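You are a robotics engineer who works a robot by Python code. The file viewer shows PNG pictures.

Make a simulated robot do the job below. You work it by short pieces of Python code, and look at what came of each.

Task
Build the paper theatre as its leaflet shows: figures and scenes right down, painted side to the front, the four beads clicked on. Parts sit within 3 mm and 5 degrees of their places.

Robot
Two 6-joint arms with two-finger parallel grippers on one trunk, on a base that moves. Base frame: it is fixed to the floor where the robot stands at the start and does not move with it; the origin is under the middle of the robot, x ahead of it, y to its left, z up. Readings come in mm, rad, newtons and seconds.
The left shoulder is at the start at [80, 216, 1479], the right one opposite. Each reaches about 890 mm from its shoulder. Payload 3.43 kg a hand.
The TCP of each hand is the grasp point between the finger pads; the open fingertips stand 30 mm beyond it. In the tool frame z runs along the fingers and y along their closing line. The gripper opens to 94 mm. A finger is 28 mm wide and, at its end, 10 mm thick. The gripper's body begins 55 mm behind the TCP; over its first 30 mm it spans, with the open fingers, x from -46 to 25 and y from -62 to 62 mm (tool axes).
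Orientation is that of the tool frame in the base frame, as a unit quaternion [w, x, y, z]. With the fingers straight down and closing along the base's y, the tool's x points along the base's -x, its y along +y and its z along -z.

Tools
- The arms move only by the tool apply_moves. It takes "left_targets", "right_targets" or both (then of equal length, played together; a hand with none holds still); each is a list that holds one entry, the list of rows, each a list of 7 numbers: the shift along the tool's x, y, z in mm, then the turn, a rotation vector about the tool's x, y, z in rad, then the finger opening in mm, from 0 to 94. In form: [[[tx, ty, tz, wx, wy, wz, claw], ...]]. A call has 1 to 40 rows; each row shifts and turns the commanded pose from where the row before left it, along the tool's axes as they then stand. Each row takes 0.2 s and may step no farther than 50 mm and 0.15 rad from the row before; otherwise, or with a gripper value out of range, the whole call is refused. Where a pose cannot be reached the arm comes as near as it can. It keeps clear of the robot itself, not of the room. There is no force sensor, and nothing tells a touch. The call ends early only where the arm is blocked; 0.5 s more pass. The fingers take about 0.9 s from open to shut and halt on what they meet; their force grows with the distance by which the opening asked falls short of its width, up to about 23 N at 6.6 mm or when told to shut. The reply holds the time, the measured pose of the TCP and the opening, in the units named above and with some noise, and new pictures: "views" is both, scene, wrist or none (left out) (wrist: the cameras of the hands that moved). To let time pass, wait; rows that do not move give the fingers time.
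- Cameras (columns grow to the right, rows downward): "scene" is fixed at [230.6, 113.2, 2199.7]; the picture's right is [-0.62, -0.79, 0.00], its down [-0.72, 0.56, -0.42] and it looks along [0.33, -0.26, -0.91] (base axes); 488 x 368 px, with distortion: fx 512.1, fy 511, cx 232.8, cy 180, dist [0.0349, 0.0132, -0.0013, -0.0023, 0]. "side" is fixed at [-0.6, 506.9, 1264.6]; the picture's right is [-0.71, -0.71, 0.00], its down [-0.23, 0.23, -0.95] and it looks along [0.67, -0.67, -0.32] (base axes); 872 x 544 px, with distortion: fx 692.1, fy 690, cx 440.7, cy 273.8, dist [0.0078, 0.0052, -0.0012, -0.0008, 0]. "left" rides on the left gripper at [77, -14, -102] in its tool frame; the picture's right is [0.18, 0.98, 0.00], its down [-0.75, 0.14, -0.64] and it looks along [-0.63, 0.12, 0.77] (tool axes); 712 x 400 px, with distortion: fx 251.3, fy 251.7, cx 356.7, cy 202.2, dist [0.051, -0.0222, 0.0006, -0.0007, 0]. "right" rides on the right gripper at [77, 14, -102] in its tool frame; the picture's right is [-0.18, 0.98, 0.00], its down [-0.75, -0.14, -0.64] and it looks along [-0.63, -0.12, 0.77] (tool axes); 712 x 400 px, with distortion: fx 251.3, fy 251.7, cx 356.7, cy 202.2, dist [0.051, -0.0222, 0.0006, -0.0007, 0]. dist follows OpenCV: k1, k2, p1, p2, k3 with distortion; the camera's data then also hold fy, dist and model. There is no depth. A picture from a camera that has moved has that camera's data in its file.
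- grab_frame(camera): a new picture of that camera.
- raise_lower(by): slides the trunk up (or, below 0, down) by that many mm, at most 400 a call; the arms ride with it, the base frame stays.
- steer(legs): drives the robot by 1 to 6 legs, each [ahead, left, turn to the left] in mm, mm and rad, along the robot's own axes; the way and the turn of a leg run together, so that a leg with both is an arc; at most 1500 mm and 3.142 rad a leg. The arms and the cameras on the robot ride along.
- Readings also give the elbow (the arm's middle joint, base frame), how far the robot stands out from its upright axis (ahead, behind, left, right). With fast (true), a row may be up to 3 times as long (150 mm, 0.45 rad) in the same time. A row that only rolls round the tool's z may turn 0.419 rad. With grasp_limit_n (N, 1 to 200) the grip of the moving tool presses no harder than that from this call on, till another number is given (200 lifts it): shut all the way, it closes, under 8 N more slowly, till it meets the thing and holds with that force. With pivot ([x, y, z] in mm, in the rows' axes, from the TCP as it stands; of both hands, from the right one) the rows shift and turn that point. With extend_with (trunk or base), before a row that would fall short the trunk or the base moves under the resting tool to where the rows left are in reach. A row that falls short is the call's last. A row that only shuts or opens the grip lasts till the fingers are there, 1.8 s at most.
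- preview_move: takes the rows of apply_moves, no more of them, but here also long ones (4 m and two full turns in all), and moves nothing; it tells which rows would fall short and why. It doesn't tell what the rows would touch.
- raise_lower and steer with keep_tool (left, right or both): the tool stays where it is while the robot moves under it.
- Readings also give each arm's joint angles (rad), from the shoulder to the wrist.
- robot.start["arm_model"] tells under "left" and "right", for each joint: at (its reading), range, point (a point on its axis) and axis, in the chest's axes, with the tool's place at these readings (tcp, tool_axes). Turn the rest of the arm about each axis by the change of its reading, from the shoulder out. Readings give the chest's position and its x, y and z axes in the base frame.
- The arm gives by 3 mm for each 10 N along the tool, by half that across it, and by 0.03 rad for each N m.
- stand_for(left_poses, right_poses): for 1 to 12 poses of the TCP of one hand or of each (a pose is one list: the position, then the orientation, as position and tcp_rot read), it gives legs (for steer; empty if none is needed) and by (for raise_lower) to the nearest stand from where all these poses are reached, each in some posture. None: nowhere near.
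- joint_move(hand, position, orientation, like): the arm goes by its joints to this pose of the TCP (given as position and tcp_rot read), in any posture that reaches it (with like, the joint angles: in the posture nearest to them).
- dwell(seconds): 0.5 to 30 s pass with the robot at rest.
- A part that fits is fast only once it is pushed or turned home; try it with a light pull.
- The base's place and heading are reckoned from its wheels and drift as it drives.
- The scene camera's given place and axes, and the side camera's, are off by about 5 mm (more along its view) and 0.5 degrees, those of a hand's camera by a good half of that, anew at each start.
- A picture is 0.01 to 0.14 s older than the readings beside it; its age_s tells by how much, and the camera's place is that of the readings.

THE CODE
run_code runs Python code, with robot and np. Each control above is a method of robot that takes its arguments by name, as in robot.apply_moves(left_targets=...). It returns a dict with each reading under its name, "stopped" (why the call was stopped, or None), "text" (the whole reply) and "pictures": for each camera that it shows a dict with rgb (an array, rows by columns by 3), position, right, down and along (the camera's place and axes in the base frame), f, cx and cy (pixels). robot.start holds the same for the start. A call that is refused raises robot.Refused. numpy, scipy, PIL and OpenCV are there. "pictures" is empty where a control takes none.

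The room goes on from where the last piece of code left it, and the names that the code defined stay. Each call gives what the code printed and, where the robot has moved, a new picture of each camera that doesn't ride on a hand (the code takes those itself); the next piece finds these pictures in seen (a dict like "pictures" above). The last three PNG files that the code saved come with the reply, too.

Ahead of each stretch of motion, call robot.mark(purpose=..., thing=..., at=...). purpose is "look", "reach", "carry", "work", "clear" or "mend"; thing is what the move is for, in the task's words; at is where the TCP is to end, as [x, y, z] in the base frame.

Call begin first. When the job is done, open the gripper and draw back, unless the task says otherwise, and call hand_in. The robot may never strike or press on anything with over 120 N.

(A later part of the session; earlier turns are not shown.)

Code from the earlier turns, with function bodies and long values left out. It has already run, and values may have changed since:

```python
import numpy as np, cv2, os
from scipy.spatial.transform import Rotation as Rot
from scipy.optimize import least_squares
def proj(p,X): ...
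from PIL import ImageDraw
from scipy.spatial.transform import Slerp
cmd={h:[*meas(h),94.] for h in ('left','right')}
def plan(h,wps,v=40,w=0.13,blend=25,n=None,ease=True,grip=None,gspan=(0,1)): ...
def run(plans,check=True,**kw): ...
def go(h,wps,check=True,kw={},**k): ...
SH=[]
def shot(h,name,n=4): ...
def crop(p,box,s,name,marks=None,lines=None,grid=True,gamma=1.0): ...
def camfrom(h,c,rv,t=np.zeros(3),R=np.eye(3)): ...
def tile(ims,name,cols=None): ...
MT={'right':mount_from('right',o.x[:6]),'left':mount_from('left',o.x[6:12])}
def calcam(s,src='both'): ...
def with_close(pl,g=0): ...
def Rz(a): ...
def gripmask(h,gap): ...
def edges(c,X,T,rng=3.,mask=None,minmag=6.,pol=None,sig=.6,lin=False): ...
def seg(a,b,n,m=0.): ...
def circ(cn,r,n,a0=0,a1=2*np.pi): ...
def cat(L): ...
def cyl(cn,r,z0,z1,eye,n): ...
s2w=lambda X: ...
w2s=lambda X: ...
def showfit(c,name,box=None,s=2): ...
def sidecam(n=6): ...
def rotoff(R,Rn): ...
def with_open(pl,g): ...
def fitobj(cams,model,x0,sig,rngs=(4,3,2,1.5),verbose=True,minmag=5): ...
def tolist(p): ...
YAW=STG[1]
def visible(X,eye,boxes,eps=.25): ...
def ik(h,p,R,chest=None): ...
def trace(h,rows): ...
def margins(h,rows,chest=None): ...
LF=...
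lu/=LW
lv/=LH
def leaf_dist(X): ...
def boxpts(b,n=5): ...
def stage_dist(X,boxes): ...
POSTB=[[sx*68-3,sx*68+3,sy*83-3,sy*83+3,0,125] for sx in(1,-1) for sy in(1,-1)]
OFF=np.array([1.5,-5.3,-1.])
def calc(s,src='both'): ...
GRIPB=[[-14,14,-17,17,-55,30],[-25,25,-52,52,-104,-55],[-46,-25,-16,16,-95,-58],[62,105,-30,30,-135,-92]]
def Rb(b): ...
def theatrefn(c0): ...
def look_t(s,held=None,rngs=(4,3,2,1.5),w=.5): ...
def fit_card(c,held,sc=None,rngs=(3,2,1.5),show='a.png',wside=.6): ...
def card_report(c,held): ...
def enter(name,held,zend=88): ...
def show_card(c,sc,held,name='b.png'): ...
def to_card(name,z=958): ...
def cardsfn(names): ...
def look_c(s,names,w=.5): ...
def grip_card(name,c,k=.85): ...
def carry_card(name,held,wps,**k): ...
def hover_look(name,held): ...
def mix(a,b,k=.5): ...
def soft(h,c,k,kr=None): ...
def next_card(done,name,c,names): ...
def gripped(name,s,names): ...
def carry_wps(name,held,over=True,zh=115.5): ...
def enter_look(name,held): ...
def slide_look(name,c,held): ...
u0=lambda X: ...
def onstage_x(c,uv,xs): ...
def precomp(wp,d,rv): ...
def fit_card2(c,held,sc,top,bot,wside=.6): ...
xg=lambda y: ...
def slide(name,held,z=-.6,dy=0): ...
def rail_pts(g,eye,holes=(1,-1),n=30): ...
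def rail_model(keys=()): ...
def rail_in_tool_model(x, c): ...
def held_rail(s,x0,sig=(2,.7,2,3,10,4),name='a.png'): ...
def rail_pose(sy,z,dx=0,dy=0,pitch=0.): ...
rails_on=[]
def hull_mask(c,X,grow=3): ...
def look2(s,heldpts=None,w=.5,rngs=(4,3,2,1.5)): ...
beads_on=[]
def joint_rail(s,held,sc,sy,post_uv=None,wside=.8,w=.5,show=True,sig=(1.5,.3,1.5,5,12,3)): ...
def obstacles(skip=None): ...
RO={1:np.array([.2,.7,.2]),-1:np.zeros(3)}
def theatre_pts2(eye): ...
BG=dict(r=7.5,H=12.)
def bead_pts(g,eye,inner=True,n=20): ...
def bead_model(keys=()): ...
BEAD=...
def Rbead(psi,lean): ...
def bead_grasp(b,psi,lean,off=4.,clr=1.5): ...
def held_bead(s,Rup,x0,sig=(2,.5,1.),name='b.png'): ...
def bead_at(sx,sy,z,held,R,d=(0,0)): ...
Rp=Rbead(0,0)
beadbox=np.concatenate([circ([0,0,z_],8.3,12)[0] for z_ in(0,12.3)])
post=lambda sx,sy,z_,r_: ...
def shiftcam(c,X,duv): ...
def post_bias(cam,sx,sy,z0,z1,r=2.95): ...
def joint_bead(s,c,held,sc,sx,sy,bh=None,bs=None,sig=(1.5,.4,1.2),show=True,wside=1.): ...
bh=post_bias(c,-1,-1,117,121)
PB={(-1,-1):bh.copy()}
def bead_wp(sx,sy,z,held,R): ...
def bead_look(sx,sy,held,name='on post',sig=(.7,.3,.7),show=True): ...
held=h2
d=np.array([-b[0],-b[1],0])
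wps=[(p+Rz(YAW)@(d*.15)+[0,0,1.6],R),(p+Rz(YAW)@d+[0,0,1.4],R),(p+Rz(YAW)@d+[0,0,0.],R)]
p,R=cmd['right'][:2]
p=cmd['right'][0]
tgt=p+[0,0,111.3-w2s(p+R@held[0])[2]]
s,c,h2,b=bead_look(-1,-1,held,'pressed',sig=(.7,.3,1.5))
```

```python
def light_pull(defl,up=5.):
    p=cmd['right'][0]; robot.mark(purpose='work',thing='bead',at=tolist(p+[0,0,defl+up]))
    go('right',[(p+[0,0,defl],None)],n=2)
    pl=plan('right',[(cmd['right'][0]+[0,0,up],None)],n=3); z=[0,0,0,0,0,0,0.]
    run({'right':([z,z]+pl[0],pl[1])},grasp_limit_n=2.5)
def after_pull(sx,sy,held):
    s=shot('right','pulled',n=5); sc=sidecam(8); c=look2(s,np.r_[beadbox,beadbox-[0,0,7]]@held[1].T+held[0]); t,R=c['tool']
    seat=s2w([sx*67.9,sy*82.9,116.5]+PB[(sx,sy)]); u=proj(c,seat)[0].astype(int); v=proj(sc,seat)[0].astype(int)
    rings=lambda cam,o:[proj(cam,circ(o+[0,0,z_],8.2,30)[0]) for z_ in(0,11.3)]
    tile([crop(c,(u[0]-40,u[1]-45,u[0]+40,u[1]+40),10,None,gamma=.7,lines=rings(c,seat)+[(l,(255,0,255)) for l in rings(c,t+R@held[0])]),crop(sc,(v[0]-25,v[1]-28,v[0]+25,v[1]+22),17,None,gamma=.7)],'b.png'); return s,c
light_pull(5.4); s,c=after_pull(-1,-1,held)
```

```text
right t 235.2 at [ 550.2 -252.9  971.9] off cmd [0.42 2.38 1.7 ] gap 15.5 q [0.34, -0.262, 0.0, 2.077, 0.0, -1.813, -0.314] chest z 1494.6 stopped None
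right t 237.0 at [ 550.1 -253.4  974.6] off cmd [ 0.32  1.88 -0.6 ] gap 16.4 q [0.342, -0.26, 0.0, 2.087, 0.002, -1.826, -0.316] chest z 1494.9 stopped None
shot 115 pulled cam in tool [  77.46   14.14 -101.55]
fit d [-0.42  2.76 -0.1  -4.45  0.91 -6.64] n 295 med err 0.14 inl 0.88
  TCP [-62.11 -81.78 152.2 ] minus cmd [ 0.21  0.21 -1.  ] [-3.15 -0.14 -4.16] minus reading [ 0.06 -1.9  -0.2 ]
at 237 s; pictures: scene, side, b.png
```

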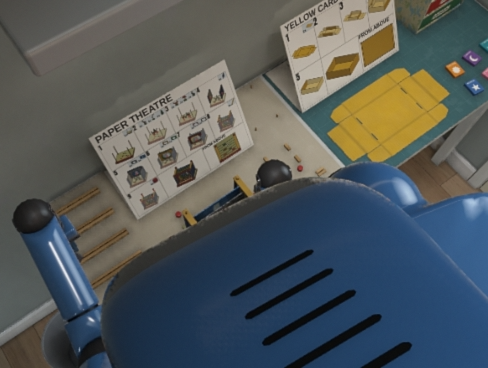

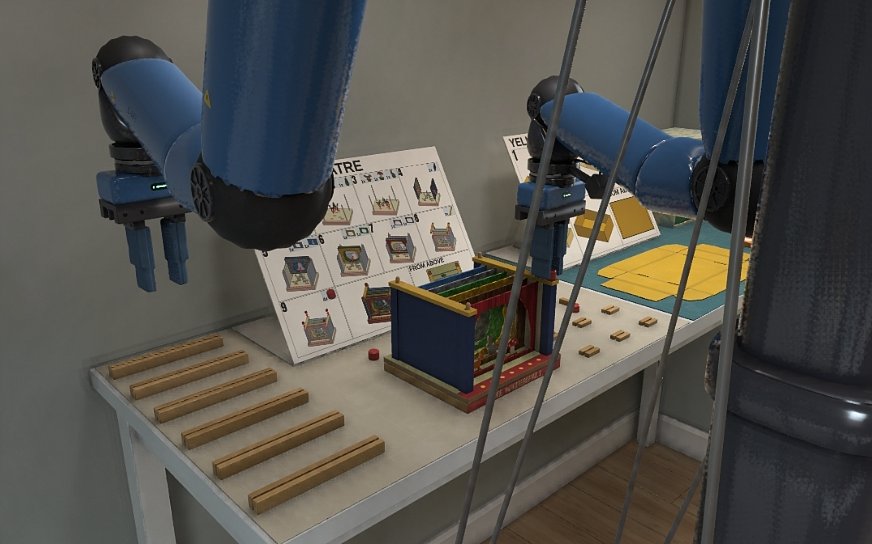

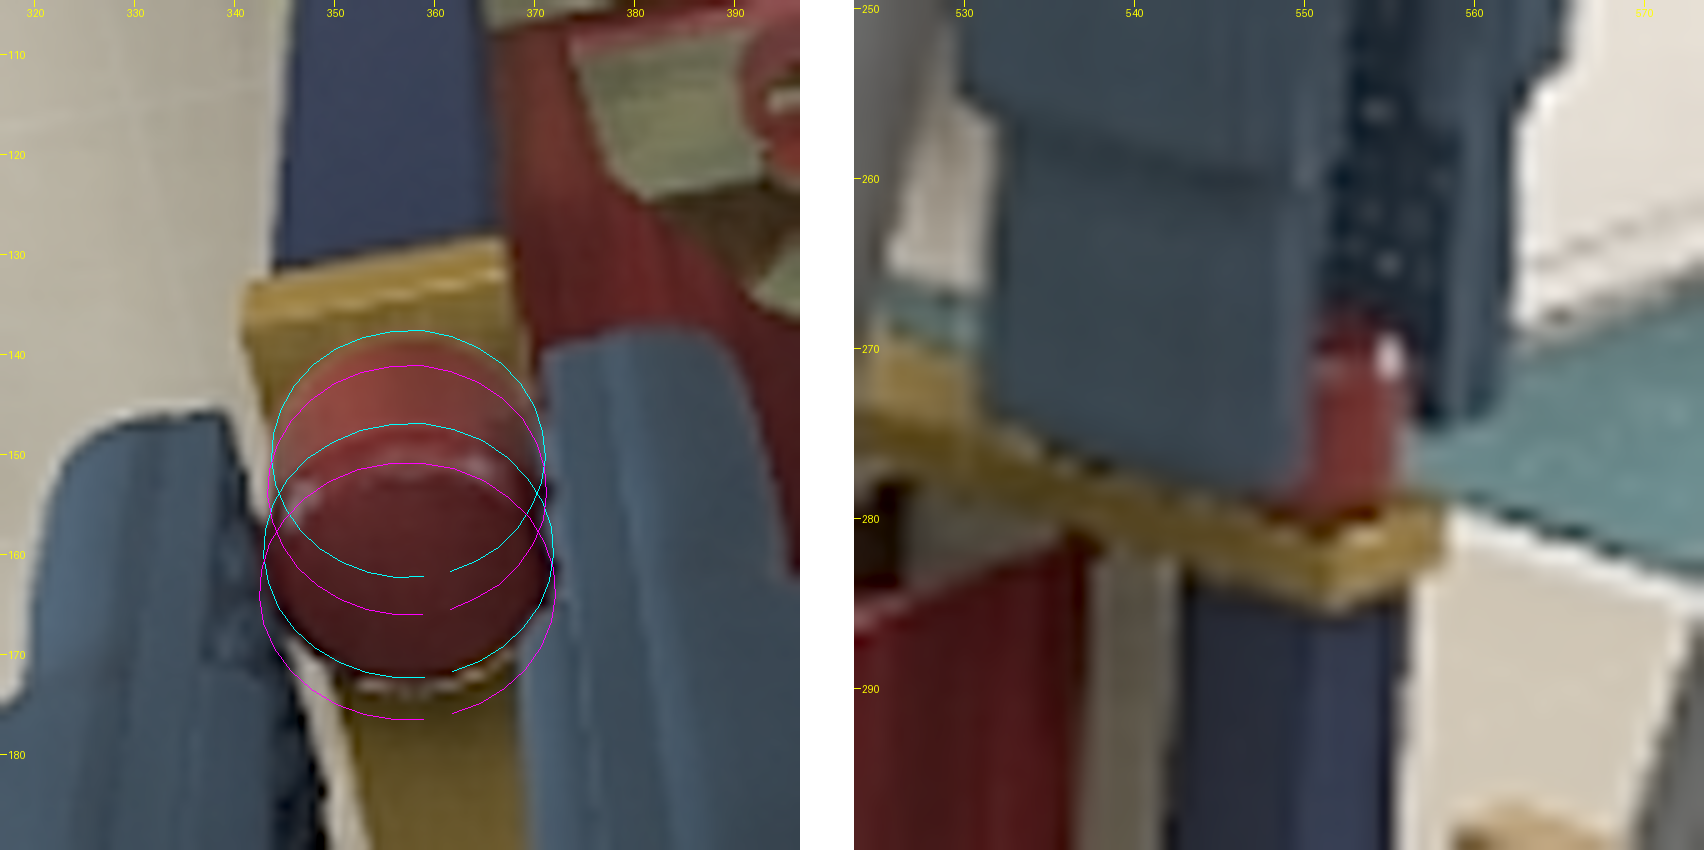

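```python
beads_on.append((-1,-1)); cB=c
def GPg(gap): return np.concatenate([boxpts(b,7) for b in [[-13,13,gap/2,gap/2+10,0,30],[-13,13,-gap/2-10,-gap/2,0,30],[-14,14,-gap/2-16,gap/2+16,-55,0]]+GRIPB[1:]+[[-44,44,-44,44,-190,-120]]])
G28=GPg(28); B_=obstacles()[0]
for k,psis,leans in((2,(60,75,90,105,120),(10,15,20,25)),(1,(-150,-135,-120,-105,-90,-60,-45,-30),(-15,-10,0,10,15,20))):
    print('bead',k,'leans',leans)
    for psi in psis:
        row=[]
        for ln in leans:
            p,R=bead_grasp(BEAD[k],psi,ln); Q=[G28@R.T+p+[0,0,dz] for dz in(0,20,40,60)]
            row.append('%3.0f/%3.0f/%3.0f'%(min(stage_dist(q,B_) for q in Q),min(leaf_dist(q).min() for q in Q),ik('right',p-OFF,R)['d']))
        print('%5d'%psi,' | '.join(row))
print([j['range'] for j in robot.start['arm_model']['right']['joints']] if 'joints' in robot.start['arm_model']['right'] else robot.start['arm_model']['right'])
```

```text
bead 2 leans (10, 15, 20, 25)
Traceback (most recent call last):
  File "code142", line 10, in <module>
    row.append('%3.0f/%3.0f/%3.0f'%(min(stage_dist(q,B_) for q in Q),min(leaf_dist(q).min() for q in Q),ik('right',p-OFF,R)['d']))
                                                                     ~~~^^^^^^^^^^^^^^^^^^^^^^^^^^^^^^^
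  File "code142", line 10, in <genexpr>
    row.append('%3.0f/%3.0f/%3.0f'%(min(stage_dist(q,B_) for q in Q),min(leaf_dist(q).min() for q in Q),ik('right',p-OFF,R)['d']))
                                                                         ~~~~~~~~~^^^
  File "code57", line 7, in leaf_dist
    Y=np.atleast_2d(X)-LF['BR']; u,v,n=Y@lu,Y@lv,Y@ln
                                                 ~^~~
ValueError: matmul: Input operand 1 does not have enough dimensions (has 0, gufunc core with signature (n?,k),(k,m?)->(n?,m?) requires 1)
at 237 s; pictures: none, as the robot has not moved
```

```python
print(lu,lv,LF)
ln=np.cross(lu,lv); ln*=-np.sign(ln[0]); print(ln)
for k,psis,leans in((2,(60,75,90,105,120),(10,15,20,25)),(1,(-150,-135,-120,-105,-90,-60,-45,-30),(-15,-10,0,10,15,20))):
    print('bead',k,'leans',leans)
    for psi in psis:
        row=[]
        for le_ in leans:
            p,R=bead_grasp(BEAD[k],psi,le_); Q=[G28@R.T+p+[0,0,dz] for dz in(0,20,40,60)]
            row.append('%3.0f/%3.0f/%3.0f'%(min(stage_dist(q,B_) for q in Q),min(leaf_dist(q).min() for q in Q),ik('right',p-OFF,R)['d']))
        print('%5d'%psi,' | '.join(row))
am=robot.start['arm_model']['right']; print([j['range'] for j in am['joints']] if 'joints' in am else am)
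```

```text
[0.02 1.   0.01] [ 0.5  -0.02  0.87] {'BR': array([ 790.52, -411.36,  803.61]), 'TR': array([ 939.85, -416.72, 1064.27]), 'TL': array([ 950.41,    3.18, 1065.11]), 'BL': array([798.87,   9.35, 807.37])}
[-0.87  0.01  0.5 ]
bead 2 leans (10, 15, 20, 25)
   60   0/113/585 |   0/113/587 |   0/113/591 |   0/114/597
   75   3/114/591 |   4/115/596 |   4/115/603 |   4/115/612
   90   6/116/597 |   9/115/605 |  10/115/615 |  10/114/626
  105   3/112/602 |   4/109/613 |   4/106/625 |   4/103/639
  120   0/100/606 |   0/ 92/619 |   0/ 83/634 |   0/ 75/650
bead 1 leans (-15, -10, 0, 10, 15, 20)
 -150   0/ 35/600 |   0/ 34/610 |   1/ 16/634 |  11/  0/663 |  18/  0/679 |  18/  0/697
 -135   0/ 31/605 |   0/ 31/613 |   4/ 24/635 |  14/  3/660 |  16/  0/675 |  16/  0/691
 -120   0/ 29/613 |   0/ 29/619 |   0/ 29/635 |   7/ 20/656 |  14/ 12/669 |  16/  3/683
 -105   0/ 28/624 |   0/ 28/626 |   0/ 28/636 |   0/ 28/651 |   0/ 28/661 |   8/ 27/672
  -90   0/ 30/635 |   0/ 30/633 |   0/ 30/637 |   0/ 30/644 |   0/ 30/651 |   0/ 30/659
  -60   9/ 23/658 |  10/ 24/649 |   0/ 25/638 |   0/ 25/631 |   0/ 25/631 |   0/ 25/632
  -45   5/ 21/668 |   2/ 24/657 |   5/ 25/639 |   0/ 25/625 |   0/ 25/621 |   0/ 26/620
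  -30   0/ 22/676 |   0/ 26/663 |   0/ 27/639 |   0/ 27/620 |   0/ 27/613 |   0/ 28/609
{'at': [0.73827, 0.22637, 0.0, 1.76383, 0.0, -1.9902, -0.73827], 'range': [[-1.8675, 1.8675], [-1.15192, 2.16421], [0.0, 0.0], [0.03491, 2.56563], [-2.86234, 2.86234], [-2.00713, 2.00713], [-3.00197, 3.00197]], 'point': [[79.6, -215.5, 102.1], [79.6, -215.5, 0.3], [97.7, -231.9, -105.7], [166.6, -294.5, -344.6], [246.4, -367.1, -337.0], [392.2, -499.9, -249.0], [392.2, -499.9, -319.0]], 'axis': [[0.0003, -0.0001, -1.0], [-0.673, -0.7397, -0.0001], [0.0, 0.0, 0.0], [-0.673, -0.7397, -0.0001], [0.6754, -0.6146, 0.4075], [-0.673, -0.7396, -0.0001], [0.0002, -0.0001, -1.0]], 'slides': [False, False, False, False, False, False, False], 'tcp': [392.2, -499.9, -454.0], 'tool_axes': [[-1.0, 0.0, -0.0002], [0.0, 1.0, -0.0001], [0.0002, -0.0001, -1.0]]}
at 237 s; pictures: none, as the robot has not moved
```

```python
def obstacles(skip=None):
    B=[[-75,75,76,90,0,110.2],[-75,75,-90,-76,0,110.2],[-51,51,-83,83,0,107.6]]+POSTB+[[-77.7,77.7,sy*82.9-8.5,sy*82.9+8.5,110.2,116] for sy in rails_on]
    B+=[[sx*67.9-8.3,sx*67.9+8.3,sy*82.9-8.3,sy*82.9+8.3,115,129.5] for sx,sy in beads_on]+[[-85,85,-98,98,-21,0]]
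    return B,[]
B_=obstacles()[0]
for le_ in(12,15,18,20):
    p,R=bead_grasp(BEAD[2],90,le_); print(le_,[round(float(stage_dist(G28@R.T+p+[0,0,dz],B_)),1) for dz in(0,20,40,60)])
soft('right',cB,.5,.4); g2=bead_grasp(BEAD[2],90,18); p,R=cmd['right'][:2]; Sl=Slerp([0,1],Rot.from_matrix([R,g2[1]]))
hv=(g2[0]-g2[1][:,2]*34+[0,-2,0],g2[1])
wps=[(p+[0,0,24],R),(np.array([620,-340,985]),Sl(.7).as_matrix()),(hv[0]+[0,-14,50],Sl(.97).as_matrix()),hv]
g=cmd['right'][2]; cmd['right'][2]=30; pl=plan('right',wps,blend=18,w=.14); cmd['right'][2]=g
margins('right',pl[0]); print(robot.preview_move(right_targets=[pl[0]])['text'])
for p_,R_ in trace('right',pl[0]): print(p_,round(float(stage_dist(G28@R_.T+p_,B_)),1))
```

```text
12 [9.0, 9.0, 8.4, 21.5]
15 [14.1, 14.1, 13.7, 23.2]
18 [15.4, 17.8, 19.1, 23.4]
20 [15.5, 18.4, 22.6, 23.5]
q6 [1.88 1.89 1.89 1.88 1.88 1.89 1.89 1.9  1.9  1.88 1.84 1.79 1.71 1.63 1.59]
d max 594.2781403655338
every row is in reach
[ 550.11 -255.44  989.77] 9.7
[ 556.03 -262.6   996.65] 15.1
[ 565.89 -274.53  995.57] 14.0
[ 574.22 -284.62  993.94] 13.1
[ 582.56 -294.7   992.32] 18.9
[ 590.9  -304.79  990.69] 27.4
[ 599.24 -314.88  989.06] 30.9
[ 607.57 -324.96  987.43] 37.2
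[ 617.19 -335.03  983.09] 43.9
[ 625.37 -339.31  972.65] 45.5
[ 634.04 -338.85  953.75] 45.6
[ 643.47 -338.07  932.73] 47.9
[ 649.98 -334.16  906.16] 45.8
[ 650.18 -327.12  880.65] 35.6
[ 650.18 -323.53  867.84] 30.3
at 237 s; pictures: scene, side
```

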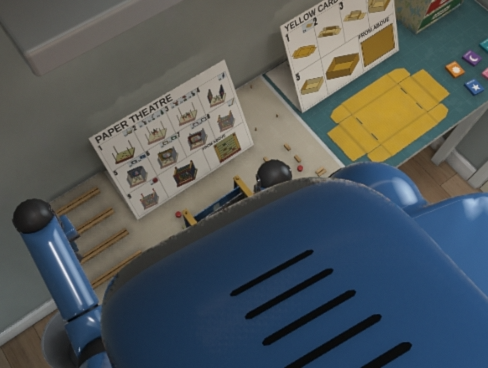

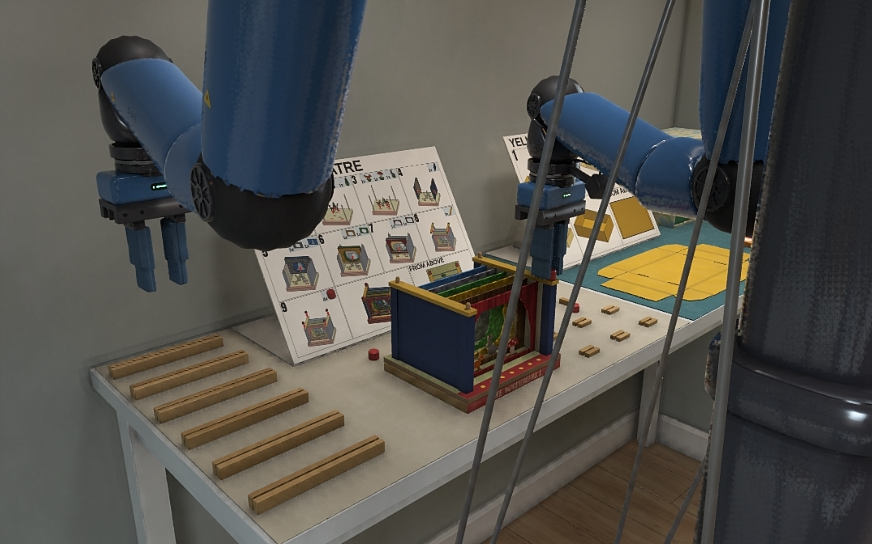

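```python
LE2=16; g2=bead_grasp(BEAD[2],90,LE2); p,R=cmd['right'][:2]; Sl=Slerp([0,1],Rot.from_matrix([R,g2[1]]))
hv=(g2[0]-g2[1][:,2]*34+[0,-2,0],g2[1])
wps=[(p+[0,0,24],R),(np.array([620,-340,985]),Sl(.7).as_matrix()),(hv[0]+[0,-14,50],Sl(.97).as_matrix()),hv]
def leave_to(wps,g=30,**k):
    cmd['right'][2]=g; return run({'right':with_open(plan('right',wps,**k),g)},grasp_limit_n=200)
robot.mark(purpose='reach',thing='second bead',at=tolist(hv[0])); r=leave_to(wps,blend=18,w=.14)
def bead_hover_look(k):
    s=shot('right','bead%d hover'%k,n=5); c=look2(s); showfit(c,'a.png',(0,0,712,300),2)
    x=fitobj([(c,gripmask('right',s['gap']))],bead_model(),BEAD[k]*[1,1,0]+[0,0,800.7],[3,3,.05],rngs=(6,4,3,2,1.5)); u=proj(c,x[:3]+[0,0,6])[0].astype(int); showfit(c,'b.png',(u[0]-45,u[1]-35,u[0]+45,u[1]+45),8); return c,x
c,x=bead_hover_look(2)
```

```text
right t 241.1 at [ 650.9 -318.4  867.4] off cmd [ 0.67  3.   -0.69] gap 29.7 q [0.546, 0.154, 0.0, 1.286, 0.246, -1.583, -2.108] chest z 1494.9 stopped None
shot 116 bead2 hover cam in tool [  75.93   14.15 -100.75]
fit d [ 2.45 -3.62  1.82  1.2   2.97 -0.62] n 33 med err 0.10 inl 0.97
  TCP [  43.35 -149.65   46.89] minus cmd [ 3.47 -4.28  0.8 ] [3.91 2.18 2.67] minus reading [ 2.72 -8.02  1.99]
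obj [ 655.42 -306.38  800.72] n 50 med 0.30 inl 0.76
at 241 s; pictures: scene, side, a.png, b.png
```

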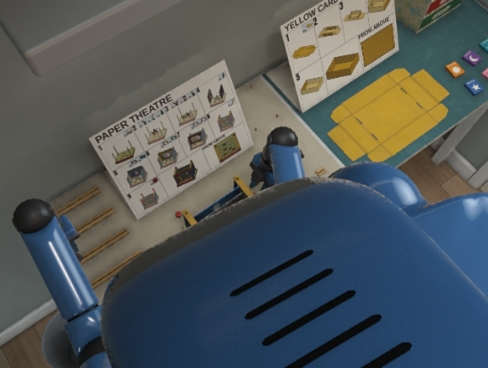

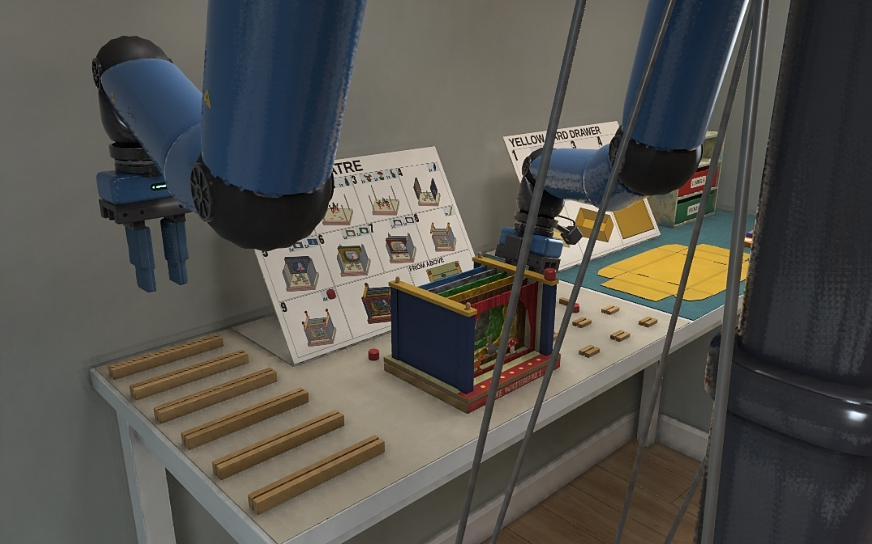

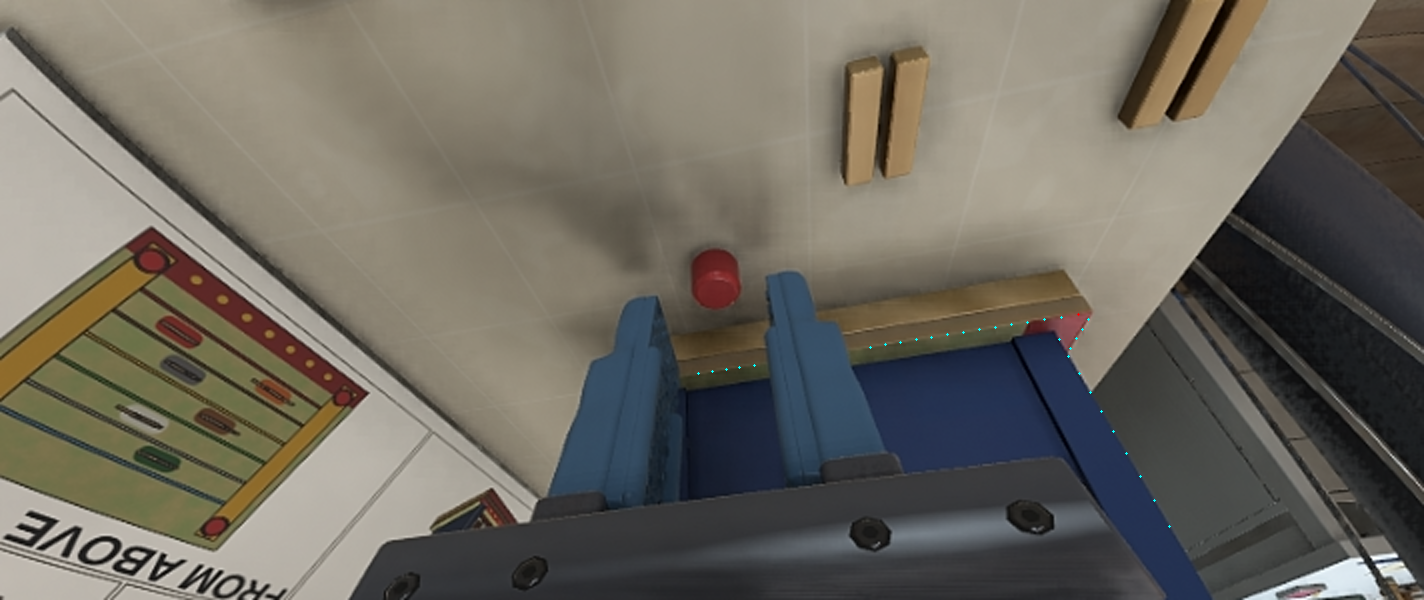

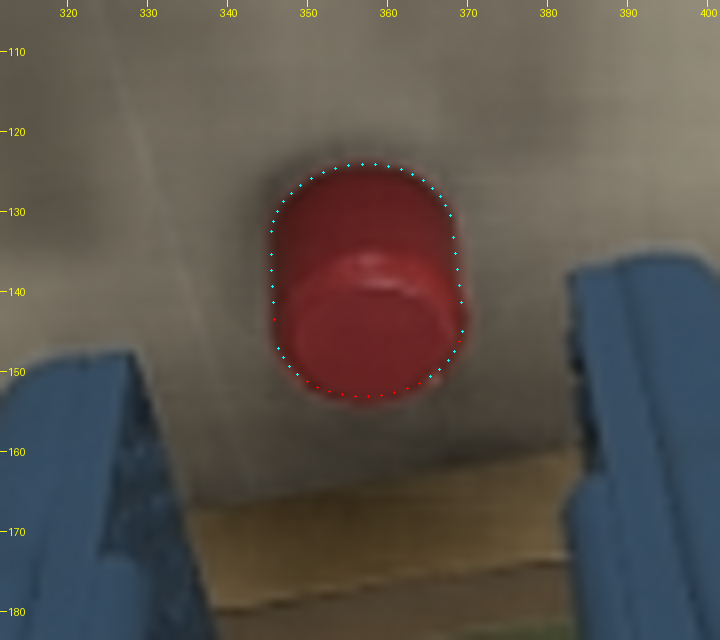

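```python
OFF=np.array([.2,-3.3,-.8])
def cam_avg(s,w=.4):
    h=s['hand']; c1=calc(s); t=w*cmd[h][0]+(1-w)*c1['tool'][0]; R=Rot.from_matrix([cmd[h][1],c1['tool'][1]]).mean([w,1-w]).as_matrix()
    c=camfrom(h,*MT[h],t,R); c.update(rgb=s['rgb'],hand=h,tool=(t,R)); print('  reading minus cmd',c1['tool'][0]-cmd[h][0],rotoff(c1['tool'][1],cmd[h][1])); return c
s=SH[116]; c=cam_avg(s); m=gripmask('right',30)
x=fitobj([(c,m)],bead_model(('r','H')),[652,-304,800.7,8.22,11.3],[3,3,.05,.5,.7],rngs=(6,4,3,2,1.5))
x=fitobj([(c,m)],bead_model(),[*x[:2],800.7],[3,3,.3],rngs=(3,2,1.5)); u=proj(c,x[:3]+[0,0,6])[0].astype(int); showfit(c,'b.png',(u[0]-45,u[1]-35,u[0]+45,u[1]+45),8)
crop(sidecam(10),(525,255,575,295),18,'a.png',gamma=.7)
```

```text
reading minus cmd [ 0.84  0.34 -1.99] [ 5.41 -1.59  6.6 ]
obj [ 652.58 -303.35  800.7     8.34   11.36] n 50 med 0.09 inl 1.00
obj [ 652.39 -304.69  802.23] n 50 med 0.10 inl 1.00
at 241 s; pictures: b.png, a.png
```

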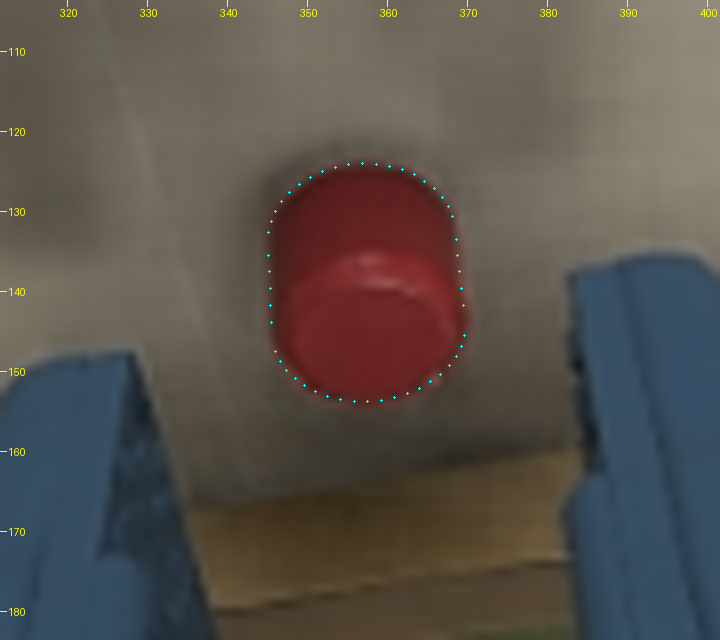

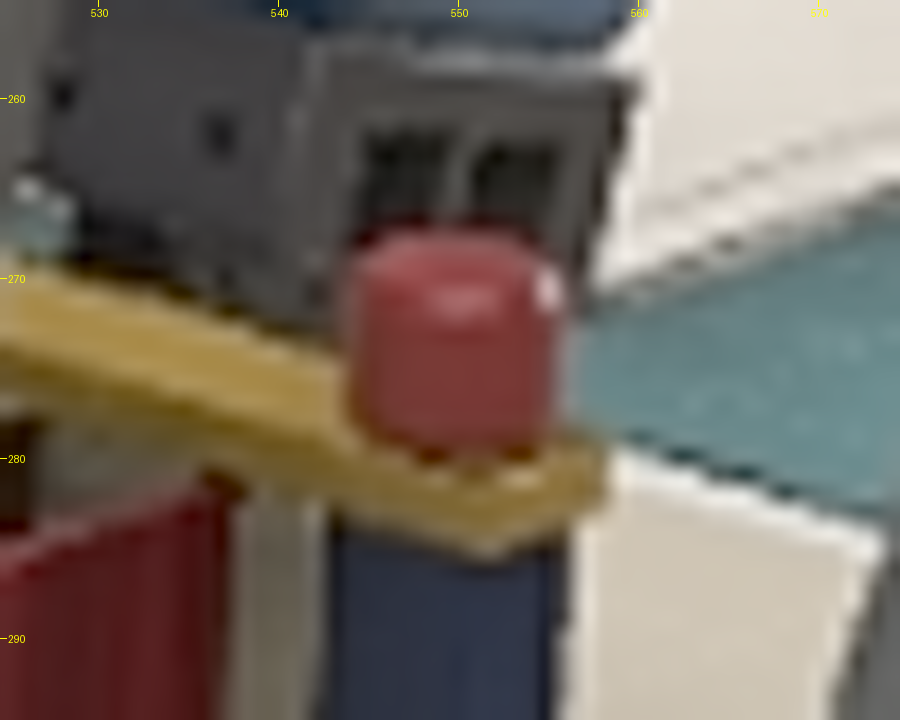

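```python
sc=sidecam(12); xb=fitobj([(sc,None)],bead_model(('H',)),[*s2w([-67.9,-82.6,116.5]),11.5],[.4,.4,2,1],rngs=(2,1.5)); print('first bead',w2s(xb[:3]),xb[3])
xt=fitobj([(sc,None)],bead_model(('H',)),[743,-94.9,800.7,11.5],[.4,.4,2,1],rngs=(2,1.5))
BEAD[2]=np.array([652.5,-303.9,801.3]); soft('right',c,1.,.7); g2=bead_grasp(BEAD[2],90,LE2,off=4.5)
print(stage_dist(G28@g2[1].T+g2[0],B_))
robot.mark(purpose='reach',thing='second bead',at=tolist(g2[0]))
r=run({'right':with_close(plan('right',[g2],v=11,grip=25,gspan=(.5,1)))})
s=shot('right','bead2 gripped',n=5); c=cam_avg(s); t,R=c['tool']; print('by place',R.T@(BEAD[2]-t))
Rup=g2[1].T@Rz(YAW+np.pi/2); held=held_bead(s,Rup,R.T@(BEAD[2]-t)*[1,0,1],sig=(2,.5,.5))
```

```text
obj [ 544.5  -255.59  938.12   13.6 ] n 49 med 0.17 inl 0.78
first bead [-67.6  -82.45 116.12] 13.598485568228377
obj [743.17 -94.74 800.64  11.62] n 50 med 0.13 inl 1.00
12.823150119601408
right t 243.1 at [ 655.5 -304.4  837. ] off cmd [3.1  3.27 2.05] gap 15.5 q [0.511, 0.171, 0.0, 1.166, 0.251, -1.471, -2.1] chest z 1494.9 stopped None
shot 117 bead2 gripped cam in tool [  77.57   17.02 -101.46]
  reading minus cmd [ 1.97 -0.31  0.8 ] [ 1.85 -2.57  5.92]
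by place [ 5.67  1.22 33.88]
Traceback (most recent call last):
  File "code147", line 8, in <module>
    Rup=g2[1].T@Rz(YAW+np.pi/2); held=held_bead(s,Rup,R.T@(BEAD[2]-t)*[1,0,1],sig=(2,.5,.5))
                                      ~~~~~~~~~^^^^^^^^^^^^^^^^^^^^^^^^^^^^^^^^^^^^^^^^^^^^^
  File "code135", line 12, in held_bead
    x=fitobj([(cc,None)],mod,x0,sig,rngs=(4,3,2,1.5)); u=proj(cc,x+Rup@[0,0,6])[0].astype(int); showfit(cc,name,(u[0]-45,u[1]-35,u[0]+45,u[1]+45),9); return x,Rup
  File "code28", line 9, in fitobj
    o=least_squares(f,x,loss='cauchy',f_scale=max(1,rng-1),x_scale=sig); x=o.x
  File "code28", line 8, in f
    return np.concatenate([((proj(c,model(x,c)[0][ok])-mm[ok])*n[ok]).sum(1)/.25 for (c,m),(ok,mm,n,_) in zip(cams,obs) if ok.any()]+[(x-x0)/sig])
                                    ~~~~~~~~~~~~~^^^^
IndexError: boolean index did not match indexed array along axis 0; size of axis is 43 but size of corresponding boolean axis is 37
at 243 s; pictures: scene, side
```

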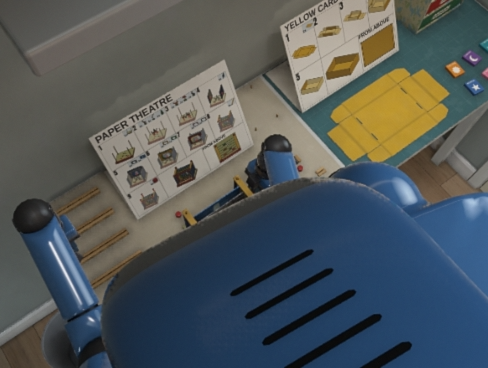

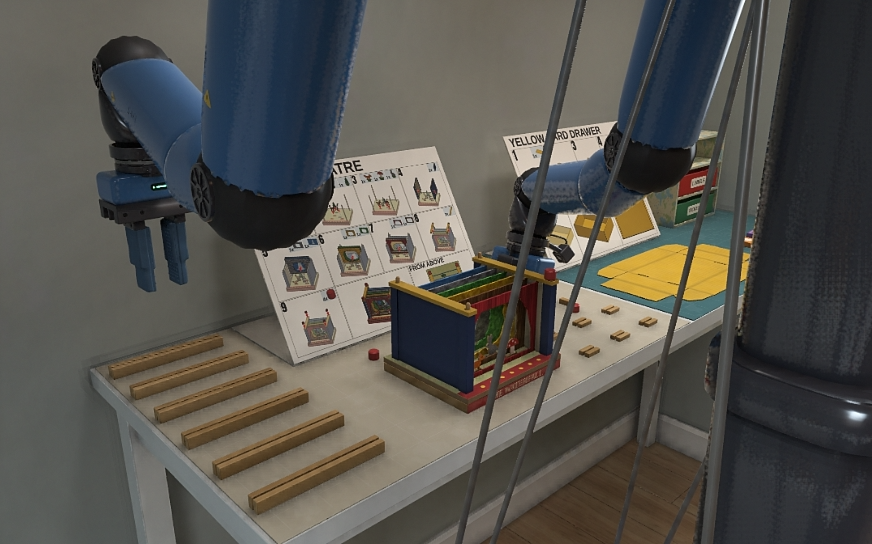

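```python
def held_bead(s,Rup,x0,sig=(2,.5,1.),name='b.png'):
    cc=camfrom(s['hand'],*MT[s['hand']]); cc['rgb']=s['rgb']
    X,T=bead_pts(BG,(cc['position']-x0)@Rup,n=30); keep=np.abs((X@Rup.T)[:,1])<6.5; X,T=X[keep]@Rup.T,T[keep]@Rup.T
    x=fitobj([(cc,None)],lambda x,c:(X+x,T),x0,sig,rngs=(4,3,2,1.5)); u=proj(cc,x+Rup@[0,0,6])[0].astype(int); showfit(cc,name,(u[0]-45,u[1]-35,u[0]+45,u[1]+45),9); return x,Rup
held=held_bead(s,Rup,R.T@(BEAD[2]-t)*[1,0,1],sig=(2,.5,.3))
```

```text
obj [ 7.05 -0.21 33.99] n 34 med 0.06 inl 0.94
at 243 s; pictures: b.png
```

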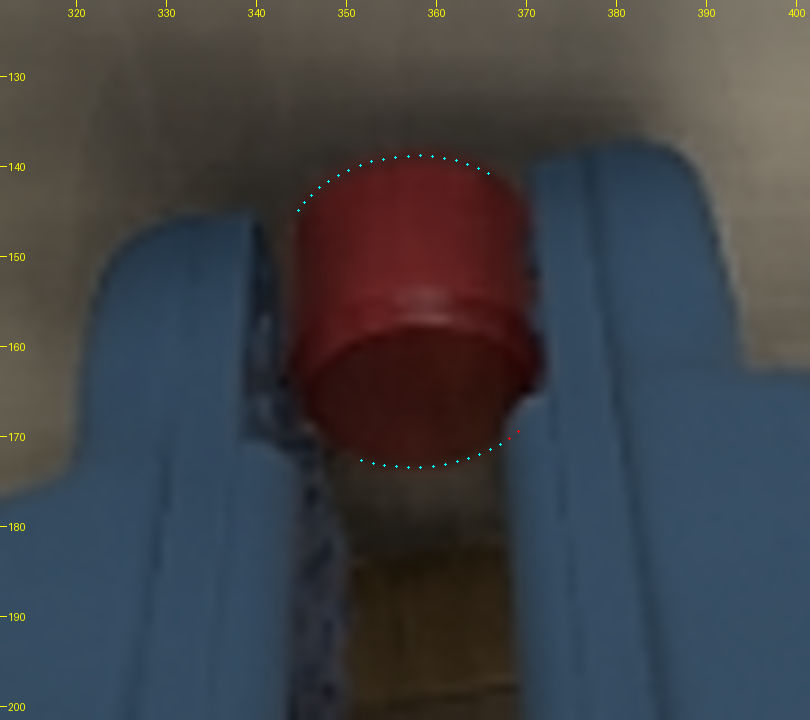

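```python
soft('right',c,.7,.6); Rp=Rbead(0,LE2); hv=bead_at(1,-1,134.5,held,Rp,(0,.6)); p,R=cmd['right'][:2]; Sl=Slerp([0,1],Rot.from_matrix([R,Rp]))
wps=[(p-R[:,2]*40,R),(np.array([652,-335,935]),Sl(.2).as_matrix()),(np.array([666,-305,1000]),Sl(.75).as_matrix()),(hv[0]+[0,-4,10],Rp),hv]
pl=plan('right',wps,v=36,w=.14,blend=20); margins('right',pl[0])
for p_,R_ in trace('right',pl[0]): print(p_,round(float(stage_dist(GPg(16)@R_.T+p_,B_)),1),round(float(stage_dist((beadbox@held[1].T+held[0])@R_.T+p_,B_)),1))
robot.mark(purpose='carry',thing='second bead',at=tolist(hv[0])); r=run({'right':pl})
def over_post(sx,sy,held,z1=121):
    s=shot('right','bead over post',n=6); sc=sidecam(10); c=look2(s,beadbox@held[1].T+held[0]); showfit(c,'a.png',(0,0,712,300),2)
    bh=post_bias(c,sx,sy,117,z1); h,b=joint_bead(s,c,held,sc,sx,sy,bh,None,sig=(1.2,.4,1.)); return s,c,sc,h,b,bh
s,c,sc,h2,b,bh=over_post(1,-1,held)
```

```text
q6 [1.53 1.62 1.68 1.7  1.72 1.72 1.72 1.71 1.7  1.7  1.68 1.66 1.64 1.62 1.6 ]
d max 599.2790913459917
[ 653.08 -312.86  852.91] 18.5 28.1
[ 652.79 -320.81  881.32] 27.1 43.7
[ 652.41 -327.84  907.85] 38.2 51.0
[ 652.43 -331.67  925.85] 40.4 54.9
[ 653.66 -330.89  940.22] 38.4 54.3
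[ 656.04 -326.34  953.76] 31.8 48.6
[ 658.14 -321.84  963.5 ] 26.7 44.2
[ 660.24 -317.35  973.25] 24.5 39.7
[ 662.36 -312.79  983.09] 26.9 37.0
[ 664.9  -306.43  992.22] 27.1 35.4
[ 667.71 -297.92  998.  ] 27.5 31.8
[ 670.77 -287.27 1000.44] 24.9 24.9
[ 675.45 -269.6  1000.15] 21.7 18.5
[ 677.29 -261.57  997.25] 18.5 15.9
[ 677.36 -258.83  991.11] 13.0 10.1
right t 246.4 at [ 678.1 -257.5  991.6] off cmd [0.74 1.33 0.49] gap 15.5 q [0.276, -0.061, 0.0, 1.934, 0.07, -1.6, -0.236] chest z 1494.9 stopped None
shot 118 bead over post cam in tool [  78.01   16.19 -102.7 ]
fit d [  0.35  -0.38  -0.75   5.32  -1.84 -10.05] n 79 med err 0.33 inl 0.75
  TCP [ 65.85 -83.58 168.4 ] minus cmd [ 0.54 -1.49 -0.72] [ 7.09 -1.61 -8.23] minus reading [ 0.37 -3.81 -1.37]
  post edges 0.66 0.23 across [0.11 0.99 0.  ]
  held [ 6.94 -0.09 34.06] bead minus post [  0.67  -0.99 133.75] n side 24
at 246 s; pictures: scene, side, a.png, b.png
```

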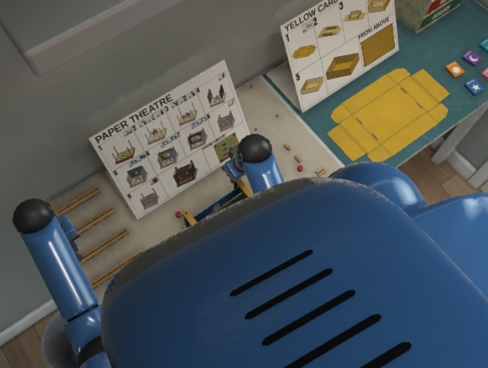

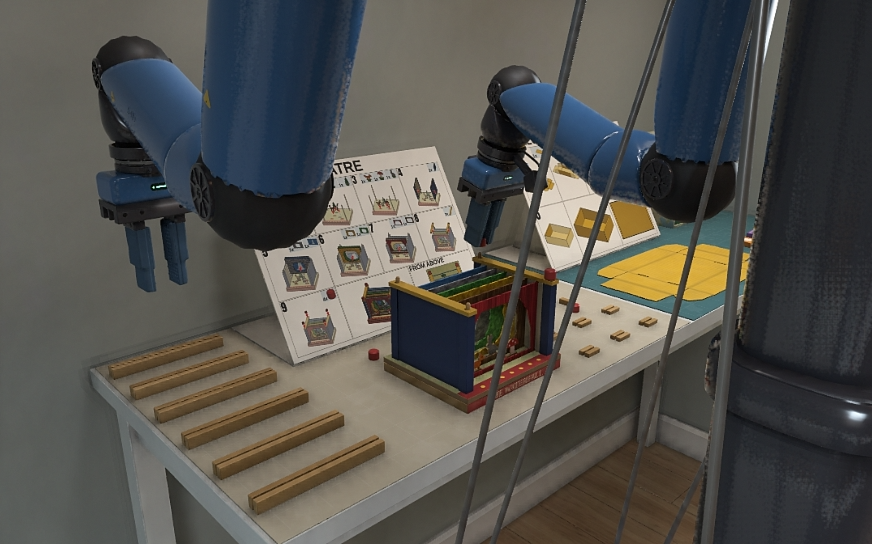

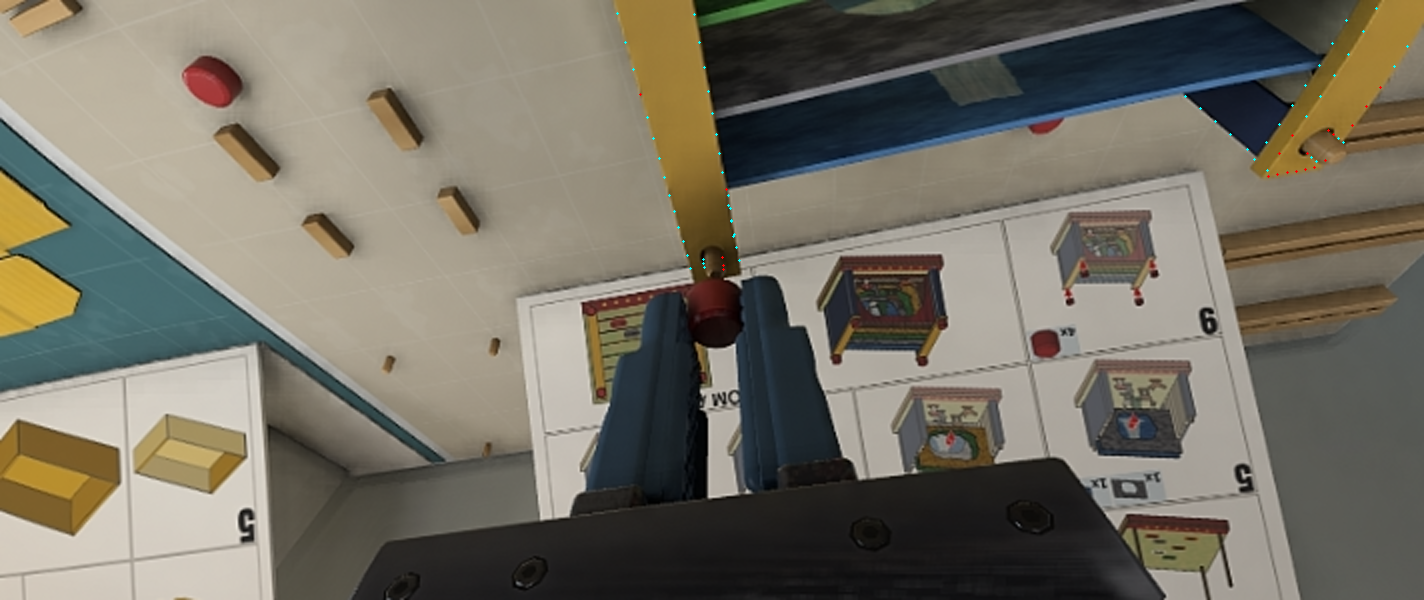

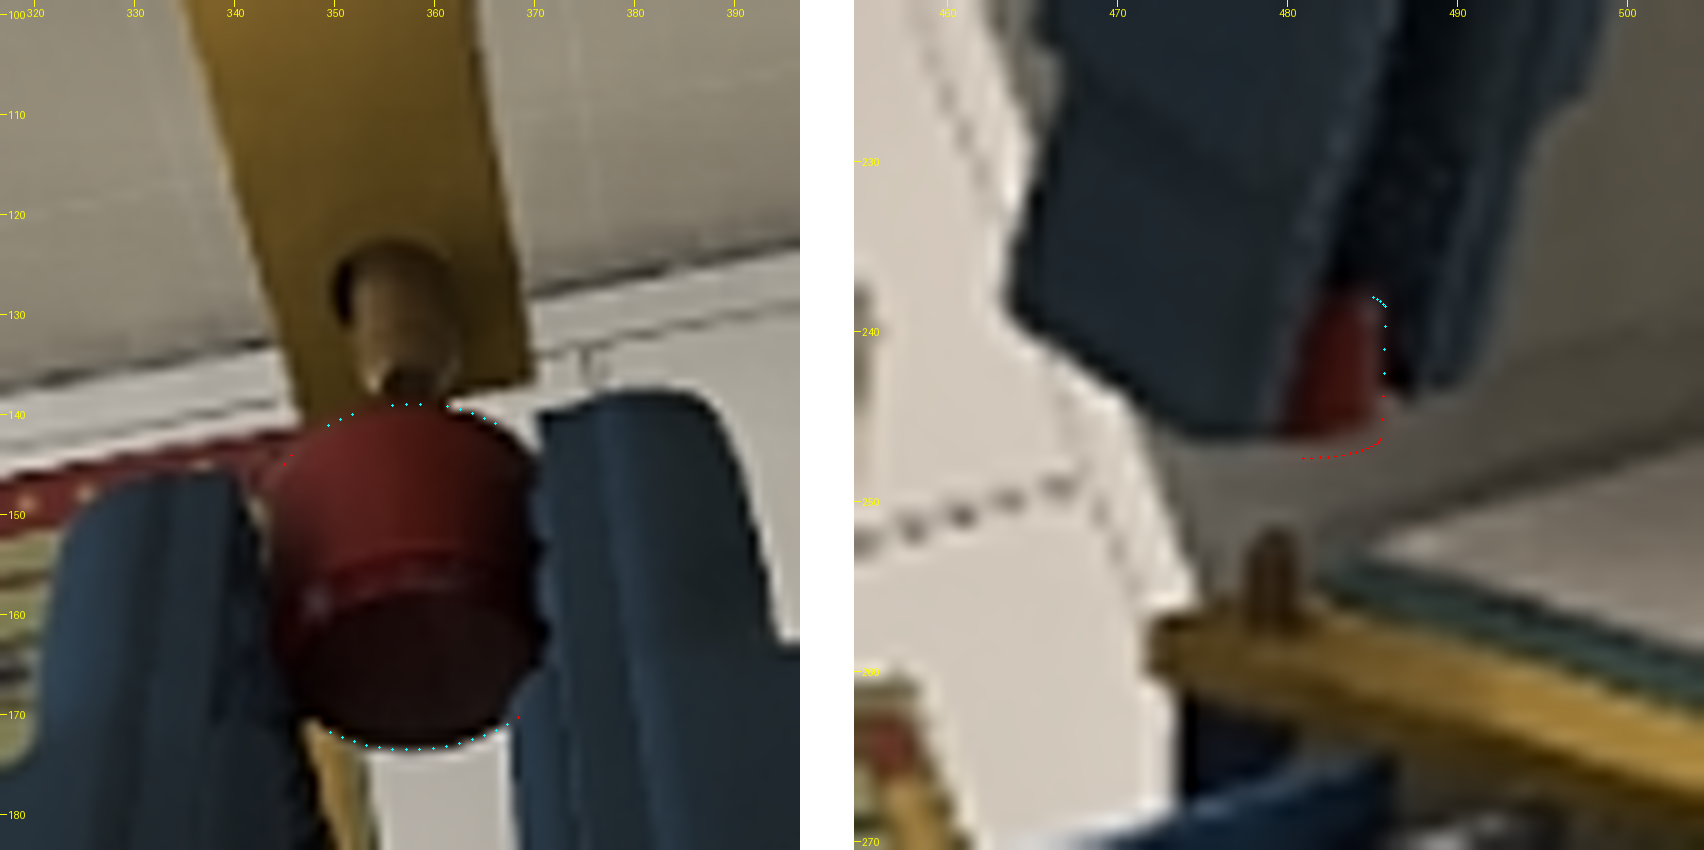

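```python
def post_sil(eye,pc,zt=124.6):
    a=np.arctan2(eye[1]-pc[1],eye[0]-pc[0]); return cat([cyl(pc,2.95,117,121.5,eye,4),circ([pc[0],pc[1],zt],1.65,6,a+np.pi-.9,a+np.pi+.9)])
def joint2(s,held,sc,sx,sy,top=None,bs=(0,0),sig=(.8,.3,.8),w=.4,show=True,hole=True,wside=.7,pc=None):
    h='right'; c1=calc(s); t0=w*cmd[h][0]+(1-w)*c1['tool'][0]; R0_=Rot.from_matrix([cmd[h][1],c1['tool'][1]]).mean().as_matrix()
    rv=lambda v:Rot.from_rotvec(np.array(v)/1000).as_matrix(); Rup=held[1]; g=s['gap']/2; pc=np.array([sx*67.9,sy*82.9,0]) if pc is None else pc
    scs=shiftcam(sc,s2w(pc+[0,0,125]),np.array(bs,float))
    def st(x): t=t0+x[:3]; R=rv(x[3:6])@R0_; return t,R,held[0]+x[6:9],camfrom(h,*MT[h],t,R)
    base=dict(rgb=s['rgb']); x=np.zeros(9); gm=gripmask(h,s['gap'])
    for rng in(4,3,2,1.5):
        t,R,hp,c=st(x); c.update(base); eye=w2s(c['position']); bm=hull_mask(c,(beadbox@Rup.T+hp)@R.T+t,2)
        X,T=theatre_pts2(eye); X=s2w(X); T=T@Rz(YAW).T; A_=edges(c,X,T,rng,gm|bm,4); base.update({k:v for k,v in c.items() if k.startswith('_sm')})
        a=np.arctan2(eye[1]-pc[1],eye[0]-pc[0]); o=RO[sy]; Ln=[cyl(pc,2.95,117,121.5,eye,5),seg([sx*77.7+o[0],sy*82.9+o[1]-6,115.7 if sx>0 else 110.4],[sx*77.7+o[0],sy*82.9+o[1]+6,115.7 if sx>0 else 110.4],10)]
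        if hole: Ln.append(circ([pc[0]+o[0],sy*82.9+o[1],115.7],3.75,10,a-1.2,a+1.2))
        Xn,Tn=cat(Ln); Xn=s2w(Xn); Tn=Tn@Rz(YAW).T; N_=edges(c,Xn,Tn,min(rng,2.5),bm,4)
        Xb,Tb=bead_pts(BG,((c['position']-t)@R-hp)@Rup,n=30); k=np.abs((Xb@Rup.T)[:,1])<6.5; Xh,Th=Xb[k]@Rup.T,Tb[k]@Rup.T; H_=edges(c,(Xh+hp)@R.T+t,Th@R.T,2,None,5)
        e=(scs['position']-t)@R; Xb,Tb=bead_pts(dict(r=BG['r'],H=11.7),(e-hp)@Rup,n=30); Xb,Tb=Xb@Rup.T,Tb@Rup.T
        k=visible(Xb+hp,e,[[-15.5,15.5,g+.5,g+18,-60,31.2],[-15.5,15.5,-g-18,-g-.5,-60,31.2]],0); Xs,Ts=Xb[k],Tb[k]; S_=edges(scs,(Xs+hp)@R.T+t,Ts@R.T,min(rng,2.5),None,5)
        def f(x):
            t,R,hp,c=st(x); r=[ww*((proj(cc,Q[ok])-m[ok])*n[ok]).sum(1)/.25 for cc,Q,(ok,m,n,_),ww in((c,X,A_,.3),(c,Xn,N_,.8),(c,(Xh+hp)@R.T+t,H_,.6),(scs,(Xs+hp)@R.T+t,S_,wside)) if ok.any()]
            r=np.concatenate(r); k=max(1,rng-1); r=np.sign(r)*k*np.sqrt(np.log1p(r*r/k/k))
            return np.r_[r,x/np.r_[1.5,1.5,1.5,4,4,4,sig],[] if top is None else (proj(c,s2w(pc+[0,0,124.6]))[0]-top)/.2]
        x=least_squares(f,x).x
    t,R,hp,c=st(x); c.update(base); c.update(hand=h,tool=(t,R)); s['vis']=c; b=w2s(t+R@hp)-pc
    print('  held',hp,'bead minus post',b,'| TCP minus cmd',(t-cmd[h][0])@Rz(YAW),rotoff(R,cmd[h][1]),'minus reading',t-calcam(s)['tool'][0])
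    if show:
        def ft(cc,Q,O): ok,m,n,_=O; return Q[ok],m[ok],((proj(cc,Q[ok])-m[ok])*n[ok]).sum(1) if ok.any() else np.zeros(0)
        F=[ft(c,Q,O) for Q,O in((X,A_),(Xn,N_),((Xh+hp)@R.T+t,H_))]; c['fit']=tuple(np.concatenate([f_[i] for f_ in F]) for i in range(3)); scs['fit']=ft(scs,(Xs+hp)@R.T+t,S_)
        u=proj(c,t+R@hp)[0].astype(int); v=proj(scs,t+R@hp)[0].astype(int); bx=(v[0]-25,v[1]-22,v[0]+25,v[1]+28); im=showfit(scs,None,bx,17); d=ImageDraw.Draw(im)
        for q in proj(scs,s2w(post_sil(w2s(scs['position']),pc)[0])): U,V=(q-bx[:2]+.5)*17-.5; d.ellipse([U-2,V-2,U+2,V+2],fill=(255,255,0))
        tile([showfit(c,None,(u[0]-40,u[1]-50,u[0]+40,u[1]+35),10),im],'b.png')
    return c,(hp,Rup),b
c,h2,b=joint2(s,held,sc,1,-1,top=np.array([357.5,137.0]))
```

```text
held [ 7.13 -0.12 33.77] bead minus post [  0.55  -0.54 134.92] | TCP minus cmd [ 0.74 -1.25  0.24] [ 1.44  1.55 -7.23] minus reading [ 0.58 -3.58 -0.41]
at 246 s; pictures: b.png
```

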